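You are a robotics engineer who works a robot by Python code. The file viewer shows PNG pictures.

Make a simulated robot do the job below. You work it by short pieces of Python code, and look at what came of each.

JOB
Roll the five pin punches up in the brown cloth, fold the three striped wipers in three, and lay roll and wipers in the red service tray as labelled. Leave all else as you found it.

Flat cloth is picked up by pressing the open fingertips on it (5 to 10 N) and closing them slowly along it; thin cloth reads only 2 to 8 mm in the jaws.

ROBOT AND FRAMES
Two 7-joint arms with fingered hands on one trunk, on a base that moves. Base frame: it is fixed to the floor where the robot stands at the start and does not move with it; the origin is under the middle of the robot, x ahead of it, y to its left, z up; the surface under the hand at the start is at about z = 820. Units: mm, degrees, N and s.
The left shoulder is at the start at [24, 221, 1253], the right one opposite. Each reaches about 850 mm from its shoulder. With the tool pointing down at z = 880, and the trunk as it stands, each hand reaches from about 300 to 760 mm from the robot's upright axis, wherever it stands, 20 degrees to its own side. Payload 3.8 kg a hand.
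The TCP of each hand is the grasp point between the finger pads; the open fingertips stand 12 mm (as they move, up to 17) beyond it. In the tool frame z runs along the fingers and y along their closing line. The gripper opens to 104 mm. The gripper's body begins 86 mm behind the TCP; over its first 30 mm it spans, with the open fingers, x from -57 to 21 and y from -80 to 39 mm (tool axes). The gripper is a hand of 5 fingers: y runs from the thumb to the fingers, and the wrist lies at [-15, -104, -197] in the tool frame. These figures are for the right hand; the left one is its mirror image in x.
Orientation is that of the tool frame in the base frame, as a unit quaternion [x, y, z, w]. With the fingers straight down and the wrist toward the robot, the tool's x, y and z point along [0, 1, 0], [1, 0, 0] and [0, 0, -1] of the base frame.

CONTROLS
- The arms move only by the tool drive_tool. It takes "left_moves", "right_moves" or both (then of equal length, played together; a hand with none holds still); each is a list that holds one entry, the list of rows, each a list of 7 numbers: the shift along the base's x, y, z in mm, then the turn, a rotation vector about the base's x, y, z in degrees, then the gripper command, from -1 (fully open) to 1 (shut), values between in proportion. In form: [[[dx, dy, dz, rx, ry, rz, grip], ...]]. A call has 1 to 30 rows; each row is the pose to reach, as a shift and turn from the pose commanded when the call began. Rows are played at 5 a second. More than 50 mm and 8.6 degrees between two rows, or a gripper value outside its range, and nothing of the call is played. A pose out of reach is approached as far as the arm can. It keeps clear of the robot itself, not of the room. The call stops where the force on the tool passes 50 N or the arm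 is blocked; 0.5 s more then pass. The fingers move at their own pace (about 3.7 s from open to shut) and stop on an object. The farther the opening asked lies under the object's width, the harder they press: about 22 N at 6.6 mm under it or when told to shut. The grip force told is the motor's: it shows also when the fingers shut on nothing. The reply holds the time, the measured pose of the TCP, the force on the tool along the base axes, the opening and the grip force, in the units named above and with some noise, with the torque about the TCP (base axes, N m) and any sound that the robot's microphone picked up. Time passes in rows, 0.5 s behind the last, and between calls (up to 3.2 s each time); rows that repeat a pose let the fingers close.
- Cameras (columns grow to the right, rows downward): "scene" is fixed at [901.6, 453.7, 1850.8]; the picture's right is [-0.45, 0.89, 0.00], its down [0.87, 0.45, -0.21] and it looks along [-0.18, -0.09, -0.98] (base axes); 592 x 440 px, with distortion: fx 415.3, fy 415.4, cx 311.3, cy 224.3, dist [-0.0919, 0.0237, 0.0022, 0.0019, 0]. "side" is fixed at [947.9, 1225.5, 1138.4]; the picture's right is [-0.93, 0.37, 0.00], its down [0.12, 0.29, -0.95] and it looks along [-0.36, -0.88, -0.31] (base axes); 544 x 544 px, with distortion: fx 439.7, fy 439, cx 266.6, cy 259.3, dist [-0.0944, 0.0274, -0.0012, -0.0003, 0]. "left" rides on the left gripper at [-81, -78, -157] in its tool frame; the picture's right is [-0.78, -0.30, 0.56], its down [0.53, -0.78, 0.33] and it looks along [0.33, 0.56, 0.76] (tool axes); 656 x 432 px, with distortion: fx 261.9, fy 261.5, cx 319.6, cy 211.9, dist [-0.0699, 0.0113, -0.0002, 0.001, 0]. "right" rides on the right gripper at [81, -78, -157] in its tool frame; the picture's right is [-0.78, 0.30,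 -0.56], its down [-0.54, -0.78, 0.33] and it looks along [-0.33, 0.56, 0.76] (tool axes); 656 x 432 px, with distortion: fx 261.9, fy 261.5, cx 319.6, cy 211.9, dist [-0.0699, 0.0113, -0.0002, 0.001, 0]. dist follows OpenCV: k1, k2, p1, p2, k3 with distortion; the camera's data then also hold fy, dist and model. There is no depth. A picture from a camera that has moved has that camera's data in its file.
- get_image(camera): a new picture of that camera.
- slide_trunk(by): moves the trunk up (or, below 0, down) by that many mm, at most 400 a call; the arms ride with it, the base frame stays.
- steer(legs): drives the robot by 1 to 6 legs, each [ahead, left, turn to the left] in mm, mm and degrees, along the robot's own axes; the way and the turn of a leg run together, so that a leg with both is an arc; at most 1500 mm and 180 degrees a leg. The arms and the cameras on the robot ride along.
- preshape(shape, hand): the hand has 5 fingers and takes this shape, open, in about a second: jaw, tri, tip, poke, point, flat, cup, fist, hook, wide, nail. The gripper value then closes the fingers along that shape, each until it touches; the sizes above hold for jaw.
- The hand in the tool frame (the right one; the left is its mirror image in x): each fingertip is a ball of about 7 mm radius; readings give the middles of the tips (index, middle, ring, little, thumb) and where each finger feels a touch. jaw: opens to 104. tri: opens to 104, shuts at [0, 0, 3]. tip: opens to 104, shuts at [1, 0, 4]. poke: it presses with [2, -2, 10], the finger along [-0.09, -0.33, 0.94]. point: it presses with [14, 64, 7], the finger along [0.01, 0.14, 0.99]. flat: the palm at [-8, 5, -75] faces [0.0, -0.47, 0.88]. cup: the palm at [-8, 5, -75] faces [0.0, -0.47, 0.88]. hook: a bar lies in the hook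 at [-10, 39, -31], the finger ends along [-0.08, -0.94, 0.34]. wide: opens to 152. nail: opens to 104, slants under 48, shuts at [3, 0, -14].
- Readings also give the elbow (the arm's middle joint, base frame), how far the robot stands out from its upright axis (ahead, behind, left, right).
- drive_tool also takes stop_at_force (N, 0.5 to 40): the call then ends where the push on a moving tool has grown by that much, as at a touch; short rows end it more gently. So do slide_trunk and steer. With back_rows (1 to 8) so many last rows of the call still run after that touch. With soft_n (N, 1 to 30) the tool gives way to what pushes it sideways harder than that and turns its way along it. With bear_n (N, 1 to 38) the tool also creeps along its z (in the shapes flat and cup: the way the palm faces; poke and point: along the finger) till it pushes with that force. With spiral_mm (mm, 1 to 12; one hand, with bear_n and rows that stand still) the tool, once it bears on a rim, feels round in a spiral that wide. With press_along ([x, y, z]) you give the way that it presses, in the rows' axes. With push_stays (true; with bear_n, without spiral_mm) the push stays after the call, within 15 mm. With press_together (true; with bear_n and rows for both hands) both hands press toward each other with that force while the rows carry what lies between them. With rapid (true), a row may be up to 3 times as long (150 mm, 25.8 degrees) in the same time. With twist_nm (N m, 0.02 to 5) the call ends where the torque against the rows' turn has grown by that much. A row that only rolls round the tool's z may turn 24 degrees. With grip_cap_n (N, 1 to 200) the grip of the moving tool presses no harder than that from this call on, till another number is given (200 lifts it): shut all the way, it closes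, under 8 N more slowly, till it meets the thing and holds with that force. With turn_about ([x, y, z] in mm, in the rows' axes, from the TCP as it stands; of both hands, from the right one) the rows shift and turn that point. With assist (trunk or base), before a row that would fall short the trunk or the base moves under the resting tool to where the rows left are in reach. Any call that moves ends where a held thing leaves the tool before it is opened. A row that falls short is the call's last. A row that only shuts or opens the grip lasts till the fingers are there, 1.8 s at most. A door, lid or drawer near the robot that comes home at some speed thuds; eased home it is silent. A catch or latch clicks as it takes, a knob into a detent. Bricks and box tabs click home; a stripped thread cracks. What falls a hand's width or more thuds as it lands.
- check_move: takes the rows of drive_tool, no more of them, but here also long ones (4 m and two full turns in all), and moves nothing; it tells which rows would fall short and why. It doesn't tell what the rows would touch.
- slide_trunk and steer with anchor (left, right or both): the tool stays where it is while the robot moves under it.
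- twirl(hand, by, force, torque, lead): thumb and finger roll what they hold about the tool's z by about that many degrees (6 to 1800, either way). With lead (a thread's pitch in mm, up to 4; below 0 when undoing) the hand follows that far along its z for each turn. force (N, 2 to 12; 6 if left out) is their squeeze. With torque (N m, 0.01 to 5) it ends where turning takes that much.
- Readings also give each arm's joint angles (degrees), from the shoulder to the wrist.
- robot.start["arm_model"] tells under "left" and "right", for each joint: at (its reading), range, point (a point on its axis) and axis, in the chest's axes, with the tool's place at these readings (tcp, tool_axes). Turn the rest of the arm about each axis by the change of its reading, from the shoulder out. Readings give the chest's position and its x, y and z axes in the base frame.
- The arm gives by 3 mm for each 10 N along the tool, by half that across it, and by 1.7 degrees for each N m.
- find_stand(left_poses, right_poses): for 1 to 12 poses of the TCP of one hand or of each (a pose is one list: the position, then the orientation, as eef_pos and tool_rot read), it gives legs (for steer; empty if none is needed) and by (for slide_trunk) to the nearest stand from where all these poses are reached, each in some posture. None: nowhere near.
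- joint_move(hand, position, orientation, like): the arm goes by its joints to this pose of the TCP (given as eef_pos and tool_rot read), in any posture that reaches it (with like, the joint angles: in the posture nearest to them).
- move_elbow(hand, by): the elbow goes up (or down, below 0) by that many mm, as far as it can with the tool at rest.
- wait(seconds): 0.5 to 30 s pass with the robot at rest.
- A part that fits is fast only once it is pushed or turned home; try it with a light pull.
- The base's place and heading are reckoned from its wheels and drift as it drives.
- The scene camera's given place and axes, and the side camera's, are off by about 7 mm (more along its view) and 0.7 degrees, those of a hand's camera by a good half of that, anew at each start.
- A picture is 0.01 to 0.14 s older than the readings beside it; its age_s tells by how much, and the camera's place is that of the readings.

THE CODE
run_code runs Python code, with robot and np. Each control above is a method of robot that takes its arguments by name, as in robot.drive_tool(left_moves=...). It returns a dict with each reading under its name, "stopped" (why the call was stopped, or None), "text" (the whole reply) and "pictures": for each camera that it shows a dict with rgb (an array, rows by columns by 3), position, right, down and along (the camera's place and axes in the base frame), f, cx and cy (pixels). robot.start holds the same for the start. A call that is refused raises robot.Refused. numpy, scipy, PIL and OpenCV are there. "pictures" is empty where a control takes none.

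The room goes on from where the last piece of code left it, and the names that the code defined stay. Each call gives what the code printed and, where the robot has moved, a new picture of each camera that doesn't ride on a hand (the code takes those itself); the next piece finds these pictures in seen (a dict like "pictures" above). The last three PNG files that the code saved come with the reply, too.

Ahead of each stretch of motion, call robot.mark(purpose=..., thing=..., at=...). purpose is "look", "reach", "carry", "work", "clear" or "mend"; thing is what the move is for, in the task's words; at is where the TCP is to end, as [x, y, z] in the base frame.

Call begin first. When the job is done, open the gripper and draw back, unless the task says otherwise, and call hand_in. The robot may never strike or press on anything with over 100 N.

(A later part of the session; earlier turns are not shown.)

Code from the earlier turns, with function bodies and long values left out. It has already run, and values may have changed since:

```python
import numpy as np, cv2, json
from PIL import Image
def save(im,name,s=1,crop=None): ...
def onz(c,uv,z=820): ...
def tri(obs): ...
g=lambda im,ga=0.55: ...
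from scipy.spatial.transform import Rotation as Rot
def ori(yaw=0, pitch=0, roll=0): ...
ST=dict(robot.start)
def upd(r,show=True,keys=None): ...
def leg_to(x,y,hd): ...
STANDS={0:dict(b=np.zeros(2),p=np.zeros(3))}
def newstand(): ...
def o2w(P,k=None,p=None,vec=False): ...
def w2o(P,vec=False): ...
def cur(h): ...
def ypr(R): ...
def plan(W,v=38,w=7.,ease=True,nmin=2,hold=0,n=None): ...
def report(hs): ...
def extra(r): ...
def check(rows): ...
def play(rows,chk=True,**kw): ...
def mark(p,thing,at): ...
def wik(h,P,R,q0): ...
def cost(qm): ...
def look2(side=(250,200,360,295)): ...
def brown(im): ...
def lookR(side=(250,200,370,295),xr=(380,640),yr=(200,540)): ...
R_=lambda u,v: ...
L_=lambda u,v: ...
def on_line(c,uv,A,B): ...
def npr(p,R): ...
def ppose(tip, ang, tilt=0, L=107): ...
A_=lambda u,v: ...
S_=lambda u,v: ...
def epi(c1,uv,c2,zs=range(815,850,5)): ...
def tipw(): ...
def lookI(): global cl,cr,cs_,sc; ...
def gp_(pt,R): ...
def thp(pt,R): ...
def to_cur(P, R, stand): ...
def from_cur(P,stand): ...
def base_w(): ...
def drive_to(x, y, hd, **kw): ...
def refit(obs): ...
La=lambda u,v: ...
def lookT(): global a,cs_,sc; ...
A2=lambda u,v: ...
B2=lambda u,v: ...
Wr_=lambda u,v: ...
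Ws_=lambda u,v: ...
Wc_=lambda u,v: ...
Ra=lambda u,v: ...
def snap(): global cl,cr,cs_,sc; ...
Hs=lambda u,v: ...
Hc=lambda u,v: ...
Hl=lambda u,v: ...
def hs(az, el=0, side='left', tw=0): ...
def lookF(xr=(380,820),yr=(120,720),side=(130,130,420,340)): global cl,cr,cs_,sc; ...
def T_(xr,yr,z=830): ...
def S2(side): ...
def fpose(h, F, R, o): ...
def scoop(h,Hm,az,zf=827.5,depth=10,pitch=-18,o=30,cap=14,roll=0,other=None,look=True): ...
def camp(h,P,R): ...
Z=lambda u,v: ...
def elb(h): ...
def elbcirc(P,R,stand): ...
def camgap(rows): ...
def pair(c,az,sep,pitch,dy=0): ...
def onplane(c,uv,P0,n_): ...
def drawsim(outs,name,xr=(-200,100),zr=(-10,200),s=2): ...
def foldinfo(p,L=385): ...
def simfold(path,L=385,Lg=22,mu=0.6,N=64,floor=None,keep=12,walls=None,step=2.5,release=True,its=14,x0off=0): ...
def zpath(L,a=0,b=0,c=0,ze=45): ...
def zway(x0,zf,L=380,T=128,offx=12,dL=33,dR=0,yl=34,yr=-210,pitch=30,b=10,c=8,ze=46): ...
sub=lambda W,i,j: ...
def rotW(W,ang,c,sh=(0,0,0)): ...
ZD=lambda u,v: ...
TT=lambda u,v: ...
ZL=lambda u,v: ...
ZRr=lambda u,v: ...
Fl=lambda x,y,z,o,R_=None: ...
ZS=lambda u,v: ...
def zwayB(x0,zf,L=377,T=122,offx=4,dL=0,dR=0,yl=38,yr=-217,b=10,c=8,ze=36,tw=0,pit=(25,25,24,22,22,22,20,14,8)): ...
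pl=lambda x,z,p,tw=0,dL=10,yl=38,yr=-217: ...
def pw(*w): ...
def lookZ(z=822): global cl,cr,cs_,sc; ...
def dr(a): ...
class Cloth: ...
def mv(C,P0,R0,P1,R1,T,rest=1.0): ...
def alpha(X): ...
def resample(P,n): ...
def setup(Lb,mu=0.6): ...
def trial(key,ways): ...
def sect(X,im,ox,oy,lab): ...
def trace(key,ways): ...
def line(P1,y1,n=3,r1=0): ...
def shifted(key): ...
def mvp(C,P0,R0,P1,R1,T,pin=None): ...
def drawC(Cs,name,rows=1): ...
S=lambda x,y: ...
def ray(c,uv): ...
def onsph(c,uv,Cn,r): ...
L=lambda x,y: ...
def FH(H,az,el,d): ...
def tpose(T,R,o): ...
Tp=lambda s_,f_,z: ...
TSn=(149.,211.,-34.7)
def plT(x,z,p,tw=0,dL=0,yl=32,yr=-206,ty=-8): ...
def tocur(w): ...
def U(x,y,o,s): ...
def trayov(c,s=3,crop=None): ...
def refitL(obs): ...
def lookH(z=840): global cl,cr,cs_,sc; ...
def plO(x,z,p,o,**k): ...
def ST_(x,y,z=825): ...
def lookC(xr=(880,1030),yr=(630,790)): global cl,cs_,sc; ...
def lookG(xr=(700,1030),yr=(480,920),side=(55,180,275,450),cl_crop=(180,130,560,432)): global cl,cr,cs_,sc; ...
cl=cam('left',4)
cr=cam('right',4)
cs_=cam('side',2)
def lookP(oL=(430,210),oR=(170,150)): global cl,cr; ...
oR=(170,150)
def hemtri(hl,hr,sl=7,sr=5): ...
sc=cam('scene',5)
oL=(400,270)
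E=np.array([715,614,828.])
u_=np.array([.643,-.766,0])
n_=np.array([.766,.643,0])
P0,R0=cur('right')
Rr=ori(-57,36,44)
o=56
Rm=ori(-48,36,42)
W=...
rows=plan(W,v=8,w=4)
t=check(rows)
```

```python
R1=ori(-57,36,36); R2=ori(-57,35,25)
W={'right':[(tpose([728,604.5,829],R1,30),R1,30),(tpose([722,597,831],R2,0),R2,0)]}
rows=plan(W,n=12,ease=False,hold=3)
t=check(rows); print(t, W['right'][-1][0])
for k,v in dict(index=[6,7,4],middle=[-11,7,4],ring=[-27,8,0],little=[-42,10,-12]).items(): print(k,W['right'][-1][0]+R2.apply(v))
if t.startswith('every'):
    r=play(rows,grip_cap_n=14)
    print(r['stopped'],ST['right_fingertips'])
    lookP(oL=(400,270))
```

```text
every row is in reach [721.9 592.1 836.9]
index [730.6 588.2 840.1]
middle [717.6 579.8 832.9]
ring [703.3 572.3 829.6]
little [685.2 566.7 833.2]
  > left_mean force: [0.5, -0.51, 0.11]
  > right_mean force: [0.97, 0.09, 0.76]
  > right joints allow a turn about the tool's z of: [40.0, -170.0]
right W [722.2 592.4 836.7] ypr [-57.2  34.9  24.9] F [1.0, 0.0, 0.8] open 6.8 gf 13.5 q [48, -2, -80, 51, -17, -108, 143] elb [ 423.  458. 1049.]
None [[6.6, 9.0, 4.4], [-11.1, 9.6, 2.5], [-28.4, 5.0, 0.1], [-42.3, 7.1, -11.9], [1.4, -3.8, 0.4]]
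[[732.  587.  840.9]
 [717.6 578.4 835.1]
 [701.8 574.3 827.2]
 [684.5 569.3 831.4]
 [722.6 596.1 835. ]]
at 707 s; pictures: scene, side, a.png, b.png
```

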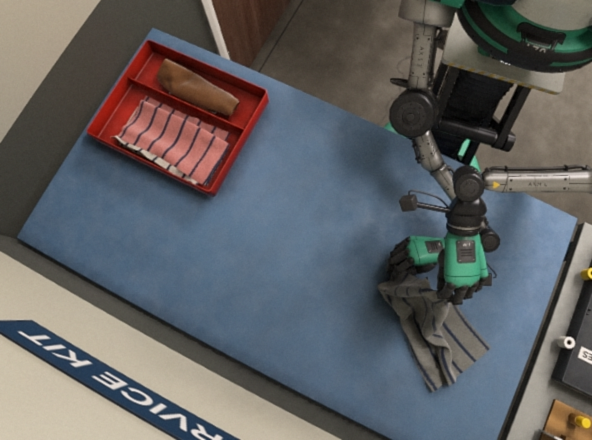

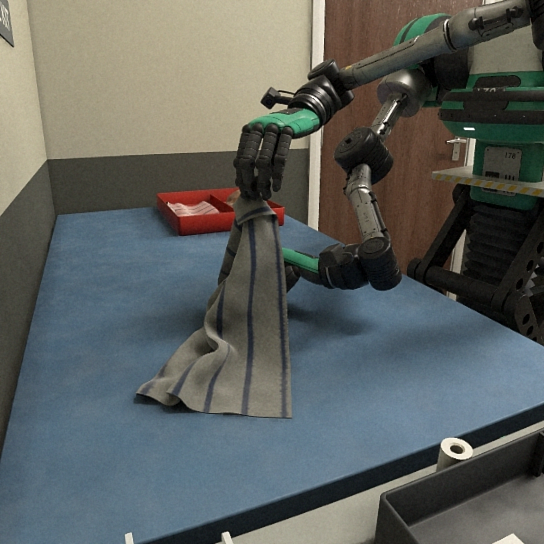

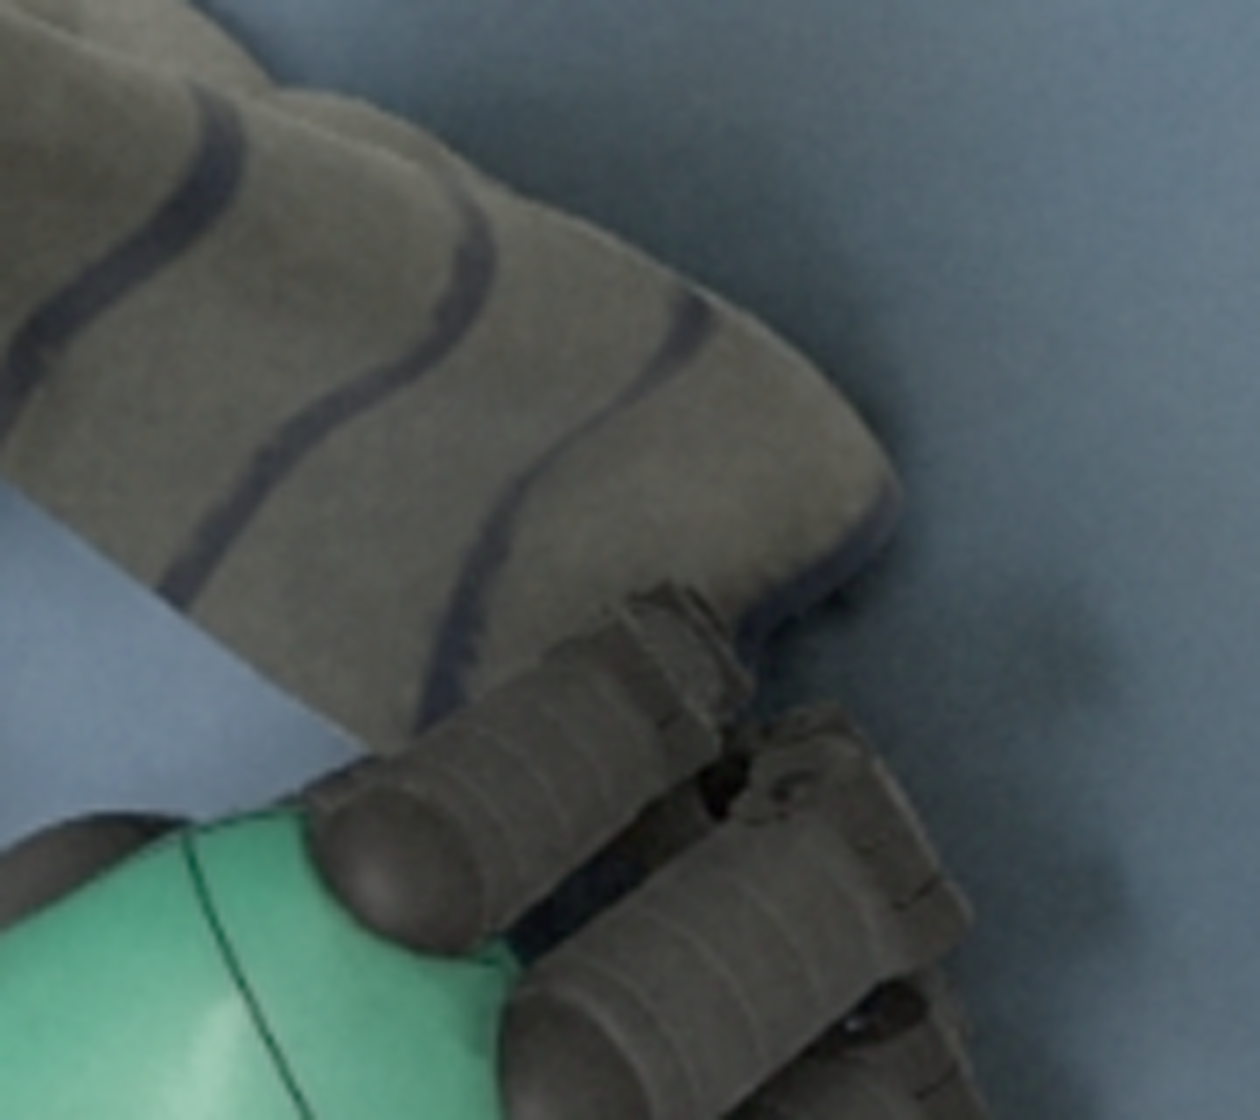

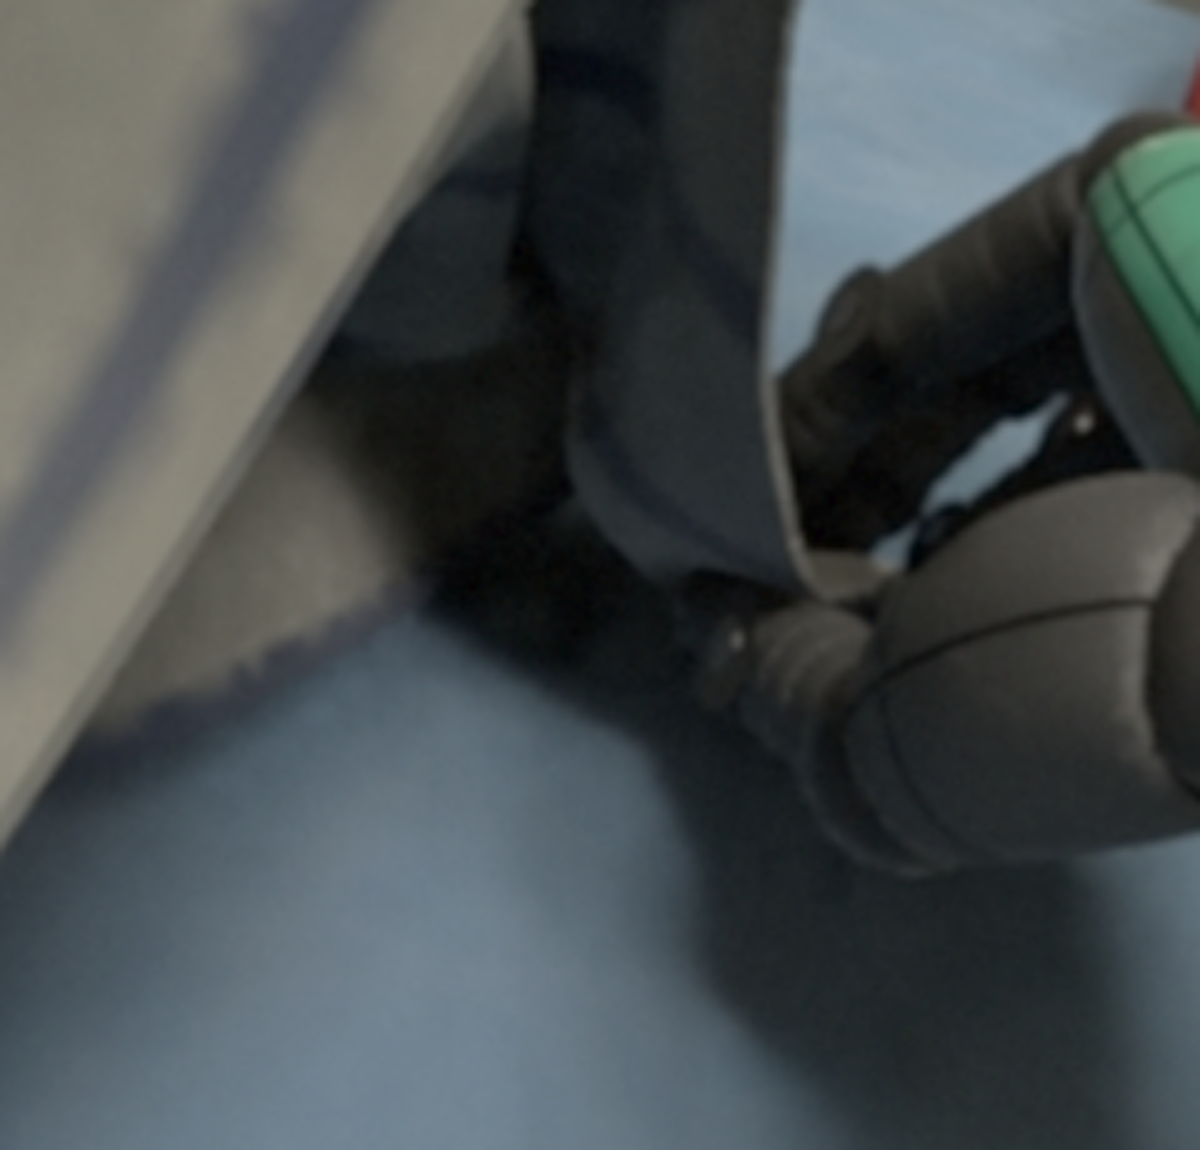

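```python
W={'left':[([737,655,1022],ori(20,20),None),([733,658,1022],ori(6,21),None),([728,660,1022],ori(-6,22),None)],
   'right':[([724,562,862],ori(-32,33,22),None),([733,505,918],ori(-3,28,11),None),([742,464,1010],ori(14,22,0),None)]}
rows=plan(W,v=18,w=6)
print(len(rows['right']),check(rows),camgap(rows))
```

```text
17 every row is in reach (array([289., 276., 260., 243., 224., 205., 184., 162., 140., 120., 103.,  90.,  79.,  73.,  73.,  80.,  83.]), array([196., 193., 191., 188., 186., 184., 183., 183., 184., 185., 185., 186., 187., 189., 192., 195., 197.]))
at 707 s; pictures: scene, side
```

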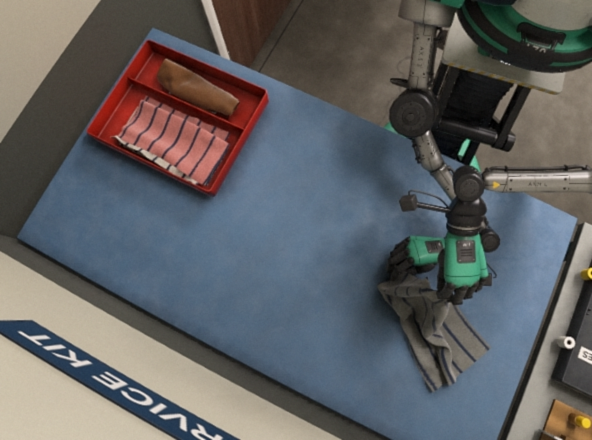

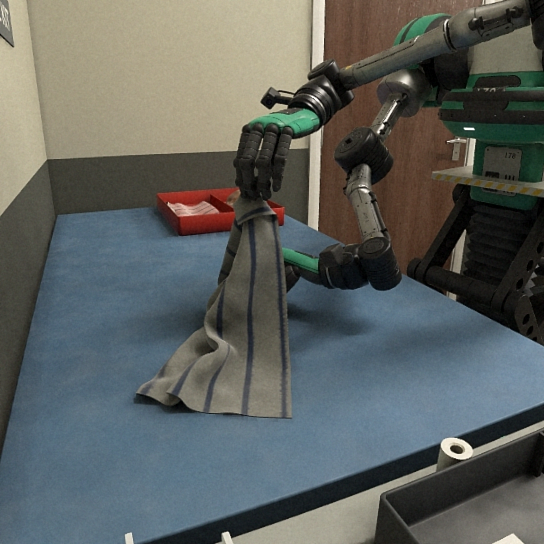

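```python
W={'left':[([737,655,1022],ori(18,20),None),([731,658,1024],ori(2,21),None),([724,661,1030],ori(-8,22),None)],
   'right':[([724,562,862],ori(-32,33,22),None),([733,503,918],ori(0,28,11),None),([738,463,1030],ori(16,22,0),None)]}
rows=plan(W,v=18,w=6)
t=check(rows); print(len(rows['right']),t,camgap(rows))
if t.startswith('every'):
    mark('work','spread the grey striped wiper',W['right'][-1][0])
    r=play(rows)
    lookG(xr=(600,960),yr=(380,860),side=(110,130,350,430))
```

```text
19 every row is in reach (array([289., 276., 260., 243., 224., 206., 187., 167., 148., 130., 115., 104.,  95.,  87.,  82.,  81.,  84.,  91.,  95.]), array([196., 193., 191., 188., 186., 184., 184., 184., 185., 187., 188., 188., 188., 189., 190., 191., 194., 197., 198.]))
  > left joints allow a turn about the tool's z of: [50.0, -140.0]
  > right joints allow a turn about the tool's z of: [120.0, -30.0]
left W [ 724.   661.4 1030.4] ypr [-8.2 21.9  0.1] F [0.3, -0.3, 0.4] open 6.5 gf 21.7 q [102, 27, -112, 104, 29, -52, 91] elb [ 388.  968. 1281.]
right W [ 737.7  462.5 1030. ] ypr [15.8 21.8  0. ] F [0.7, 0.1, 0.5] open 5.4 gf 14.0 q [81, 72, -90, 120, 27, -47, 70] elb [ 390.  136. 1224.]
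at 711 s; pictures: scene, side, a.png, b.png, c.png
```

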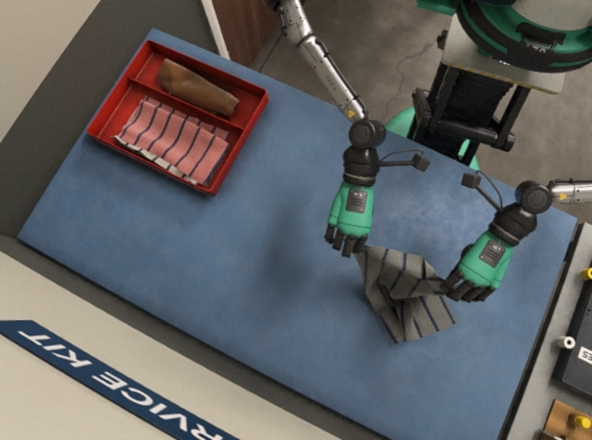

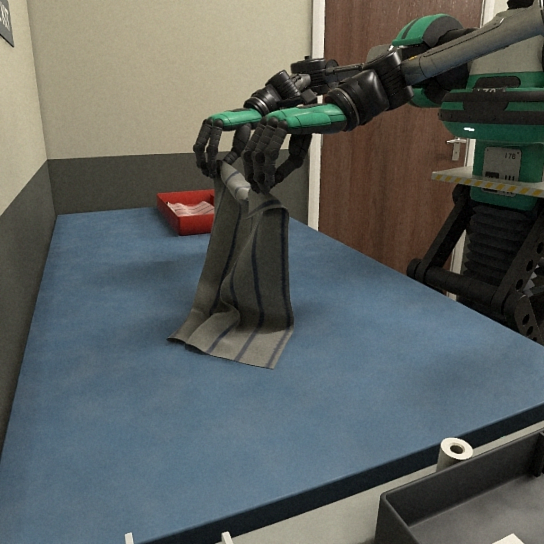

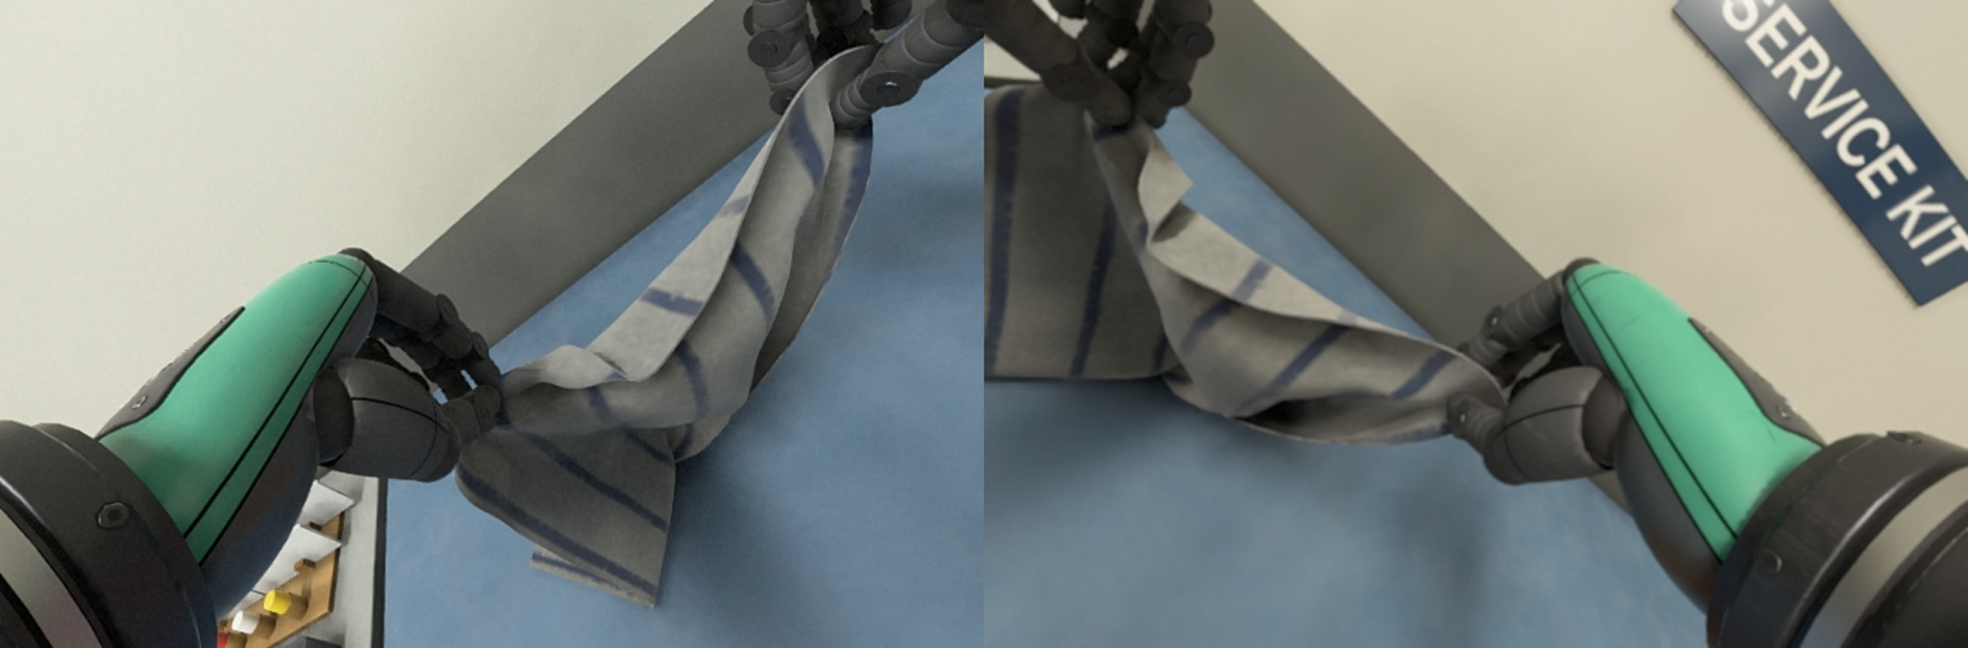

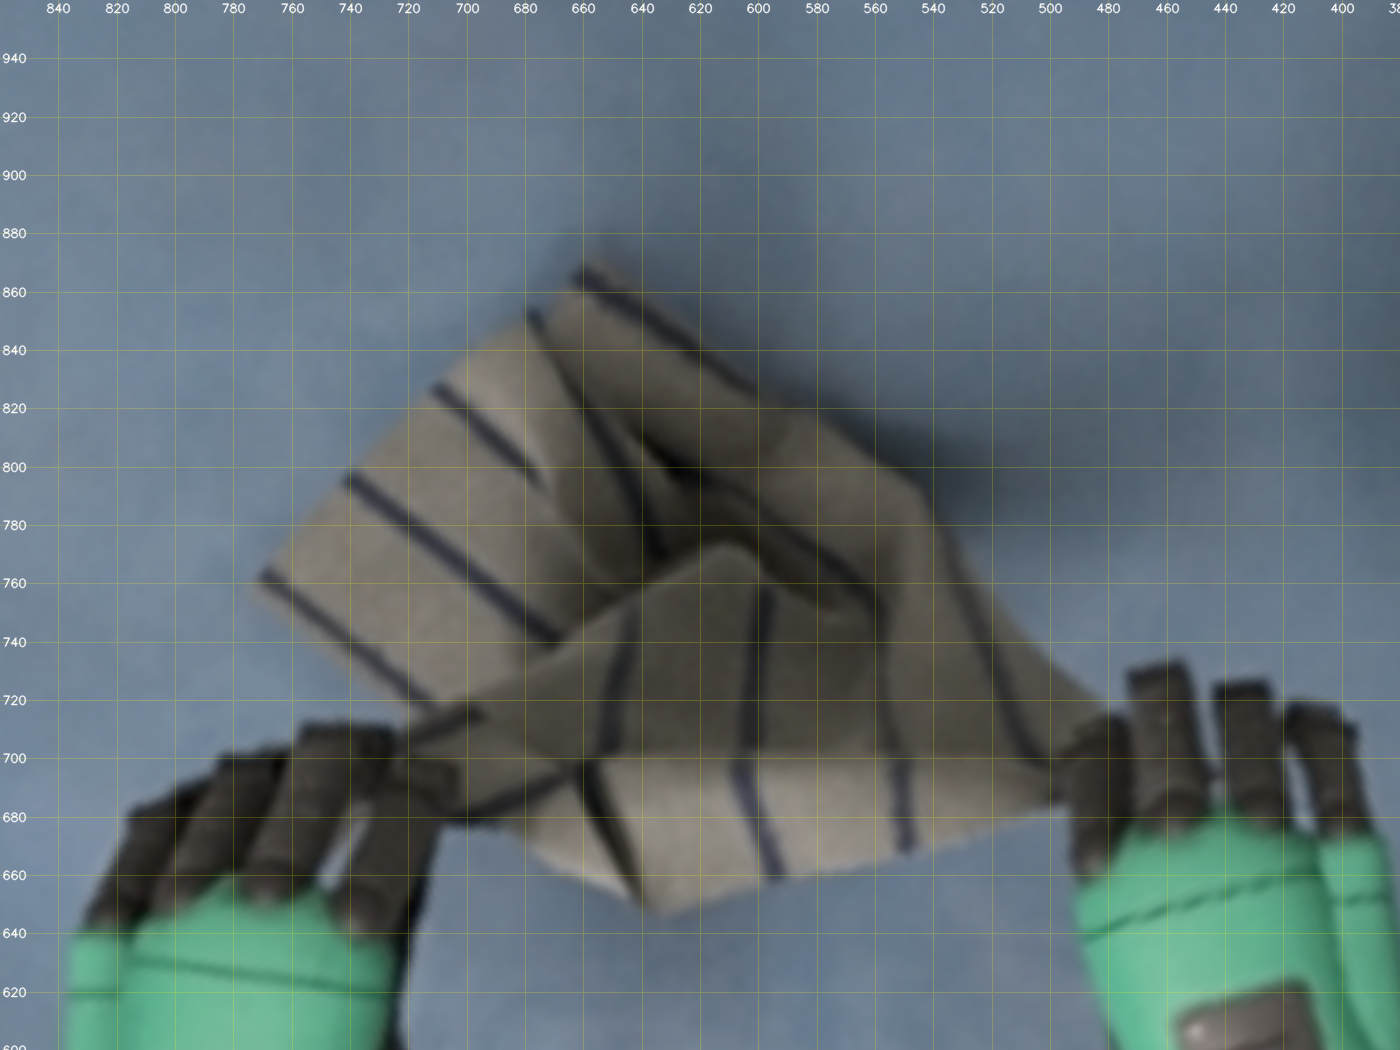

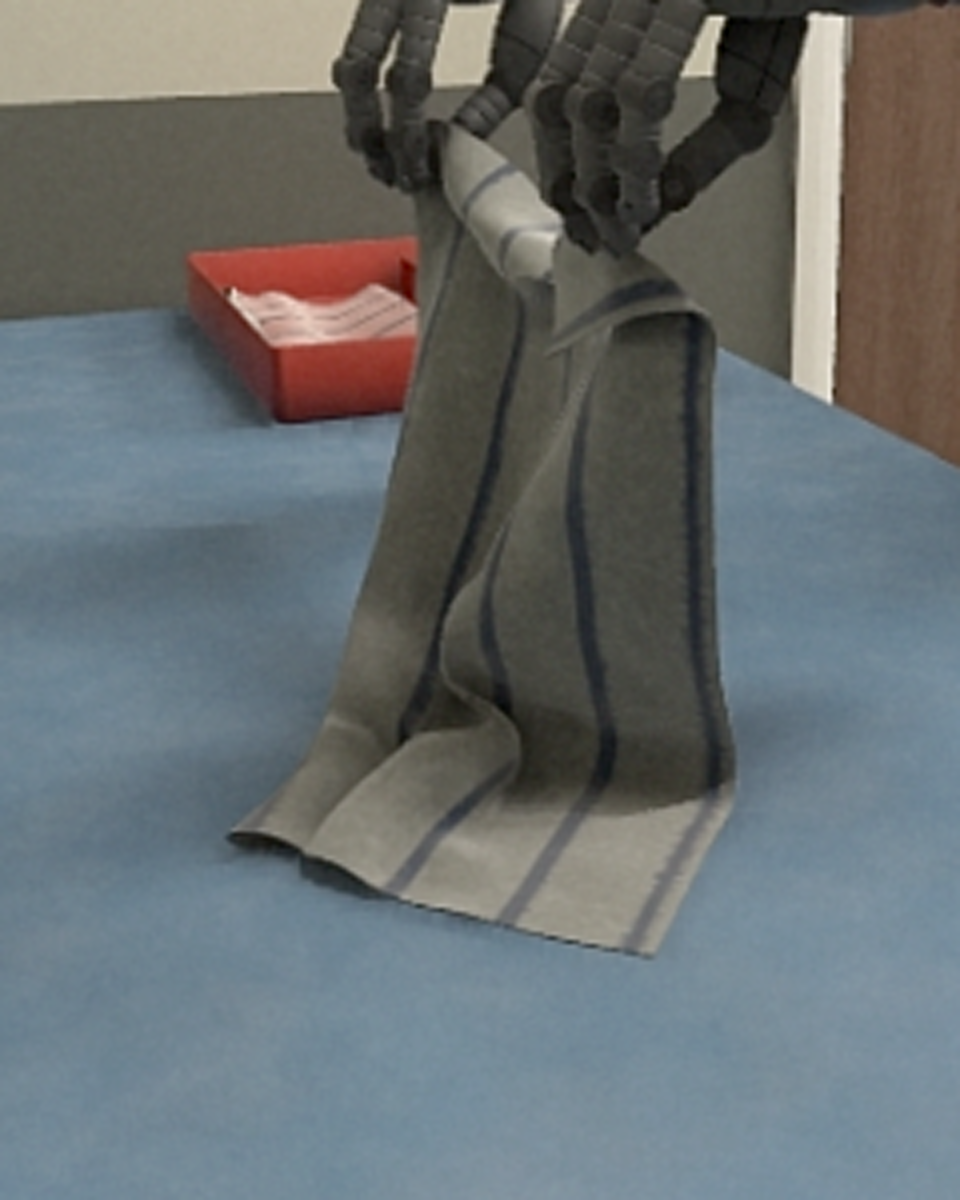

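```python
def plG(x,z,p,tw=0,dL=0,yc=-78,sep=204,tl=-12,tr=8,o=None,dx=0):
    return (([x+tw,yc+sep/2,z-dL],ori(tl,p),o),([x-tw,yc-sep/2,z],ori(tr,p),o))
wp=tocur(plG(595,1252,25))
print(wp[0][0],wp[1][0],ypr(wp[0][1]),ypr(wp[1][1]))
mid=pair([690,610,1140],24,202,24,dy=-11)
W=pw(((*mid[0],None),(*mid[1],None)),wp)
rows=plan(W,v=22,w=6)
t=check(rows); print(len(rows['right']),t,camgap(rows))
```

```text
[ 613.2  771.4 1252. ] [ 756.   625.8 1252. ] [32.4 25.   0. ] [52.4 25.   0. ]
15 every row is in reach (array([95., 95., 95., 95., 95., 95., 95., 94., 93., 93., 93., 93., 93., 92., 92.]), array([199., 200., 200., 201., 201., 202., 202., 202., 202., 202., 203., 203., 204., 204., 204.]))
at 711 s; pictures: scene, side
```

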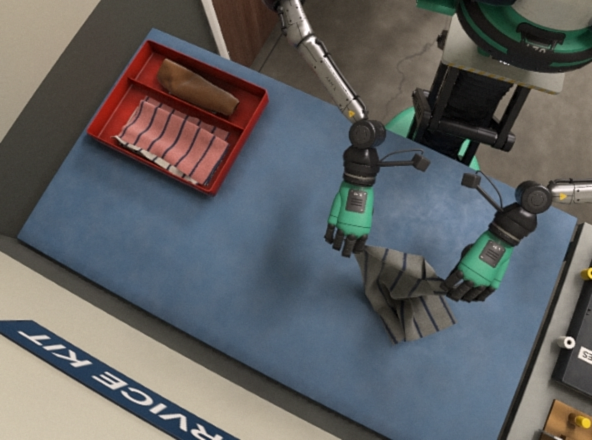

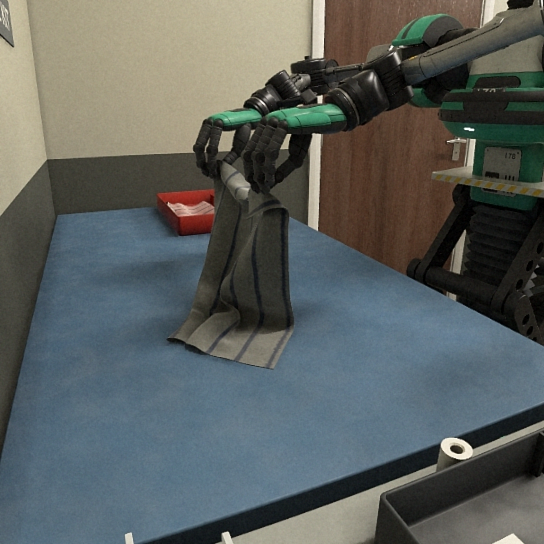

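```python
mark('carry','grey striped wiper',wp[1][0])
r=play(rows)
snap()
save(np.hstack([g(cl['rgb'],.8),g(cr['rgb'],.8)]),'a.png',1.5)
save(g(cs_['rgb'],.7),'c.png',3.3,crop=(150,0,480,360))
save(g(sc['rgb'],.8),'b.png',5,crop=(380,170,592,390))
```

```text
> left joints allow a turn about the tool's z of: [250.0, -100.0]
  > right joints allow a turn about the tool's z of: [170.0, -90.0]
left W [ 612.8  771.  1251.7] ypr [32.3 25.  -0. ] F [0.3, -0.8, 0.2] open 5.8 gf 22.0 q [126, 36, -96, 121, 59, -103, 100] elb [ 326.  995. 1383.]
right W [ 756.2  625.7 1252. ] ypr [52.5 25.5 -0.1] F [0.6, -0.1, 0.5] open 5.4 gf 13.5 q [102, 48, -79, 95, 90, -45, 8] elb [ 471.  224. 1287.]
at 716 s; pictures: scene, side, a.png, c.png, b.png
```

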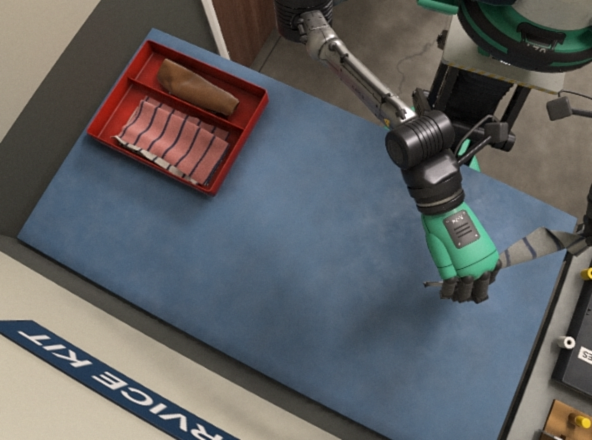

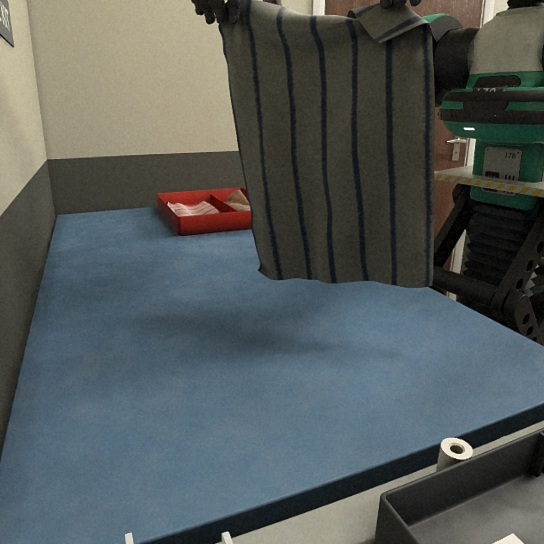

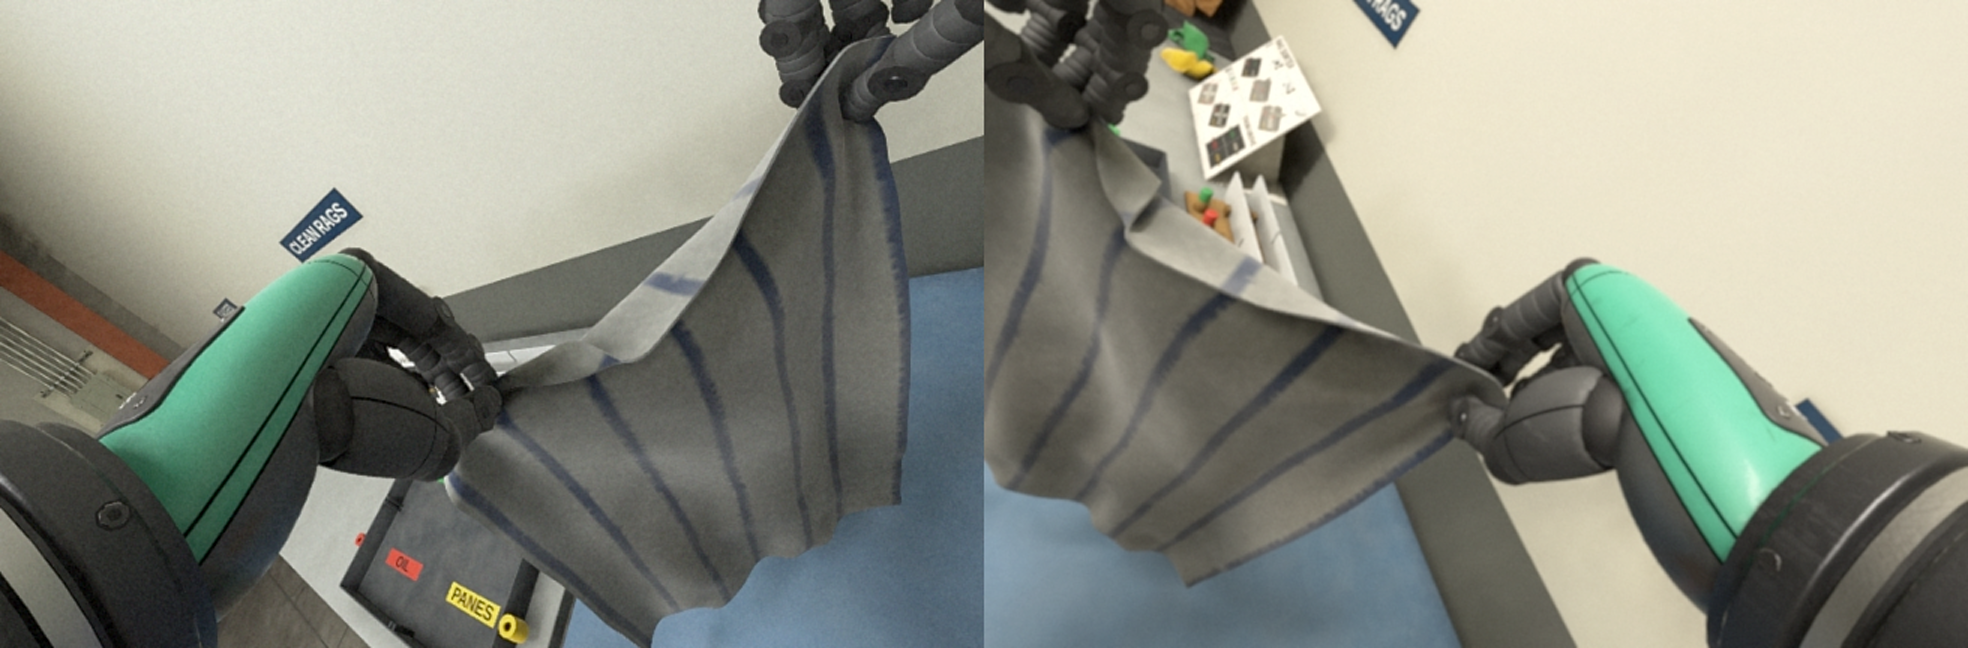

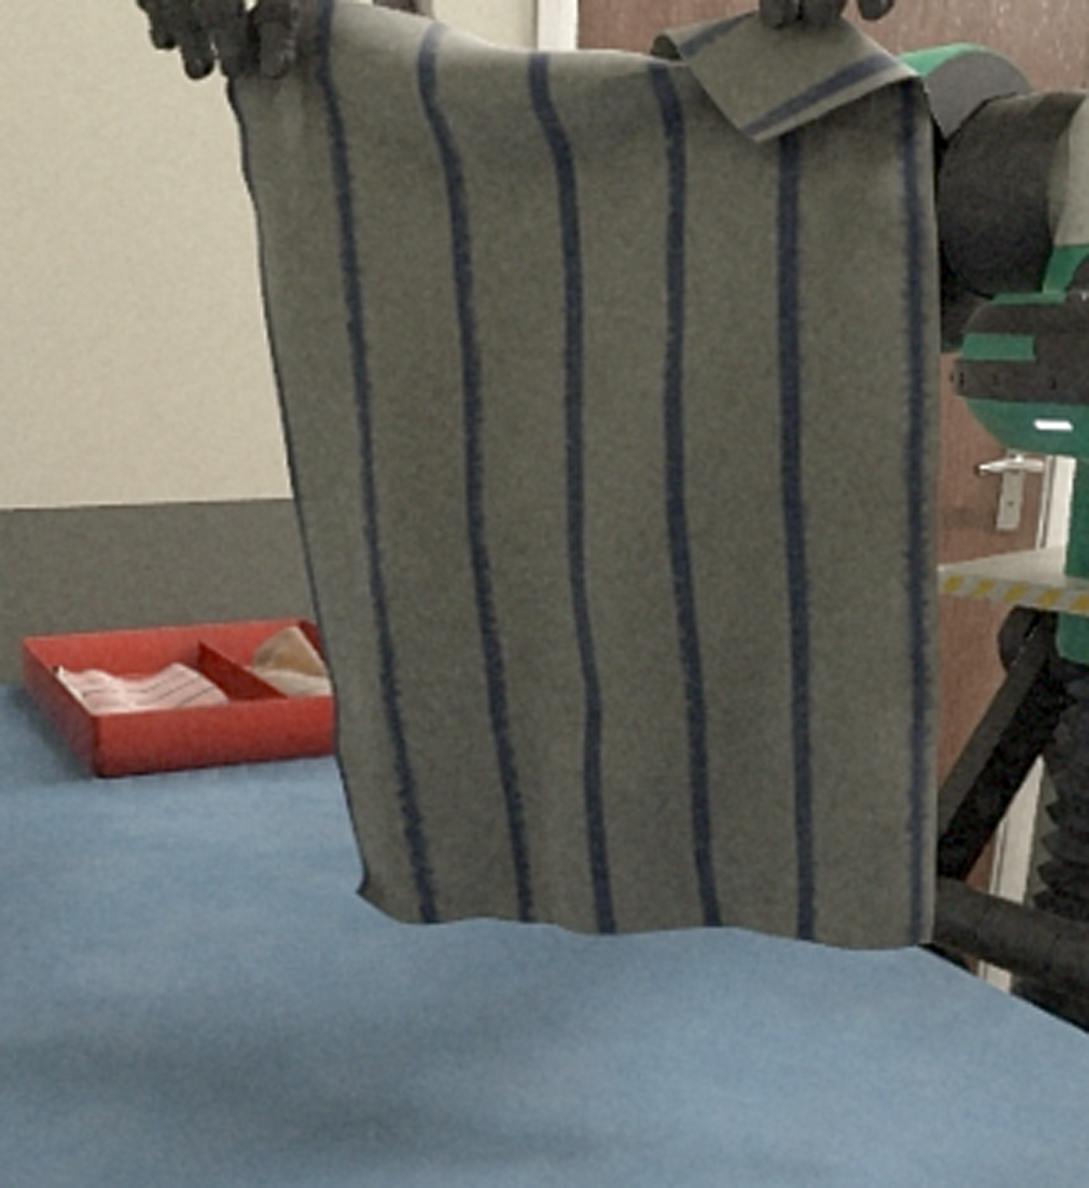

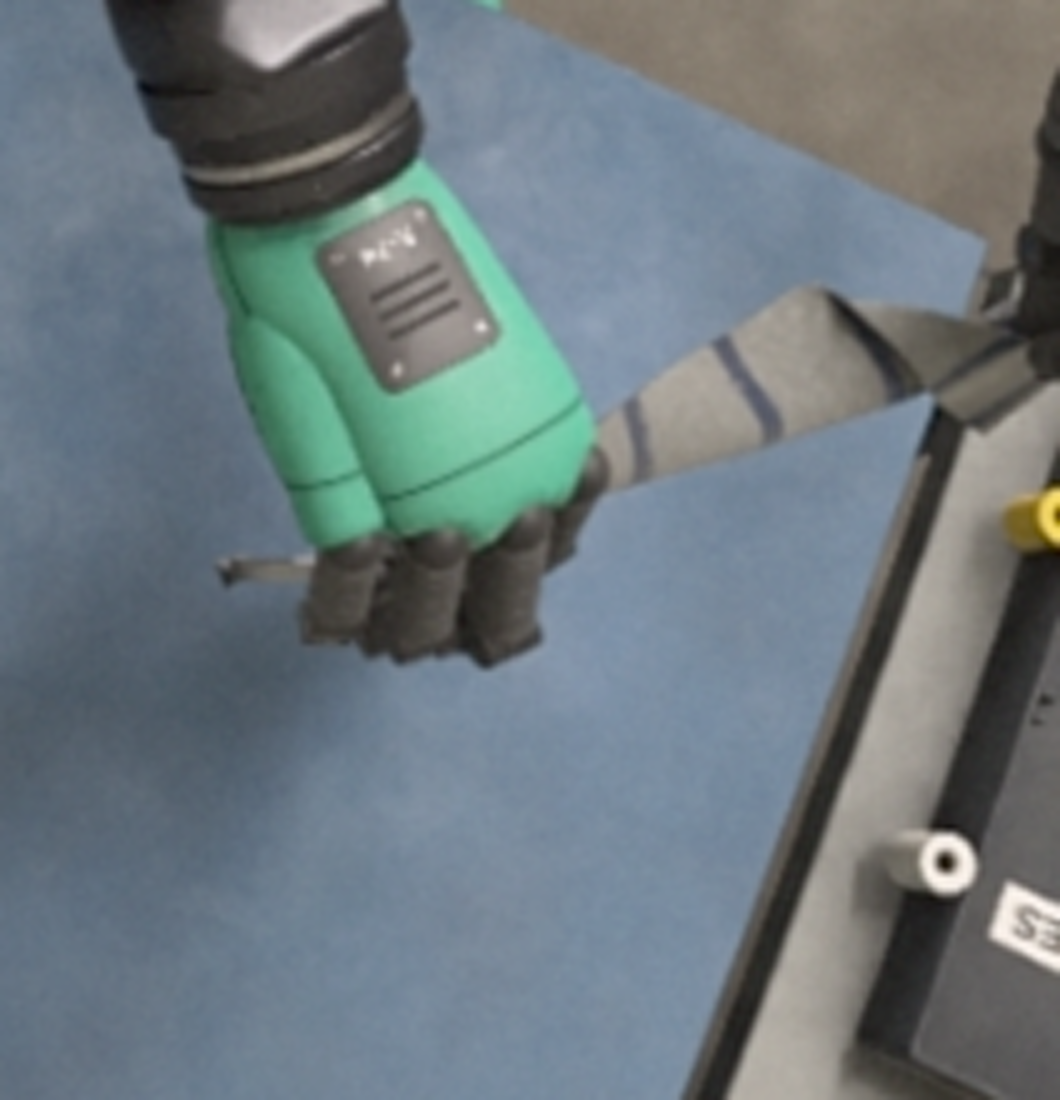

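```python
oS=(150,0)
def F(p): return from_cur(p,TSn)
B2=tri([(cl,U(900,503,(0,0),1.5)),(cr,U(1190-984,587,(0,0),1.5)),(cs_,U(358,892,oS,3.3))]); print(B2,F(B2[0]))
C2=tri([(cl,U(653,645,(0,0),1.5)),(cs_,U(933,945,oS,3.3))]); print(C2,F(C2[0]))
for a_,b_ in [((678,612),(805,940)),((728,603),(712,925)),((757,560),(605,932)),((806,548),(525,920)),((838,520),(430,922))]:
    Q=tri([(cl,U(*a_,(0,0),1.5)),(cs_,U(*b_,oS,3.3))]); print(Q,F(Q[0]))
Q=tri([(sc,U(980,433,(380,170),5)),(cs_,U(757,142,oS,3.3))]); print('flap tip',Q,F(Q[0]))
Q=tri([(sc,U(815,285,(380,170),5)),(cr,U(1128-984,240,(0,0),1.5))]); print('cusp',Q,F(Q[0]))
print(F(cur('left')[0]),F(cur('right')[0]))
```

```text
(array([724.8, 640.4, 903.4]), [array([-4. , -3.8]), array([-3.8,  3.9]), array([-0.6, -0.1])]) [ 583.  -147.7  903.4]
(array([550.8, 819. , 916.4]), [array([-2.4,  1.6]), array([-3.2,  0.4])]) [583.7 101.6 916.4]
(array([589., 797., 917.]), [array([ 1.4, -1.1]), array([ 1.9, -0.1])]) [595.6  59.2 917. ]
(array([608.7, 758.6, 912.4]), [array([ 0.7, -0.7]), array([0.9, 0. ])]) [582.8  18.  912.4]
(array([650.3, 739.5, 908.5]), [array([ 0.1, -0.1]), array([0.2, 0. ])]) [599.2 -24.8 908.5]
(array([669.9, 703.4, 904. ]), [array([-0.1,  0.1]), array([-0.1, -0. ])]) [587.9 -64.2 904. ]
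(array([702.4, 679.3, 898.5]), [array([ 0.7, -1.2]), array([1.3, 0.4])]) [ 594.2 -104.3  898.5]
flap tip (array([ 633.9,  787.8, 1210. ]), [array([-0.4,  0.2]), array([ 0.5, -0.3])]) [ 621.2   21.2 1210. ]
cusp (array([ 630.8,  705.4, 1246.2]), [array([-1.7,  0.7]), array([-3.2, -4.5])]) [ 561.3  -35.4 1246.2]
[ 594.4   24.  1251.7] [ 595.1 -180.3 1252. ]
at 716 s; pictures: none, as the robot has not moved
```

```python
def drive_path(pts):
    keep=list(ST['robot x, y, heading']); legs=[]
    for x,y,hd in pts:
        p=w2o([x,y,0]); h=hd-STANDS[max(STANDS)]['p'][2]
        legs.append(leg_to(p[0],p[1],h)); ST['robot x, y, heading']=[p[0],p[1],h]
    ST['robot x, y, heading']=keep
    print(legs)
    r=upd(robot.steer(legs=legs),False); extra(r); newstand(); print(ST['robot x, y, heading'],base_w()); report(['left','right']); return r
mark('carry','grey striped wiper',[595,-180,1252])
r=drive_path([(150,402,-12.5),(147,211,-34.7)])
print(r['stopped'])
snap()
Image.fromarray(np.hstack([trayov(cl,3,(340,132,656,432)),trayov(cr,3,(0,132,316,432))])).save('a.png')
save(g(cs_['rgb'],.6),'c.png',5,crop=(150,0,310,250))
```

```text
[[-9.268611481789547, -192.1797224107067, -22.238384215000448], [74.18073113760386, -177.33352636390208, -22.200000000000003]]
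[148.4, 207.6, -33.8] [147.  212.9 -34.8]
left W [ 593.6   23.3 1251.3] ypr [-11.6  25.1   0. ] F [-0.3, -0.5, 0.3] open 5.8 gf 21.9 q [126, 35, -96, 121, 59, -104, 100] elb [ 554.  377. 1384.]
right W [ 593.8 -180.8 1252. ] ypr [ 8.1 25.3  0. ] F [0.6, -0.7, 0.7] open 5.4 gf 14.0 q [102, 48, -79, 95, 90, -45, 8] elb [ 118. -274. 1287.]
None
at 722 s; pictures: scene, side, a.png, c.png
```

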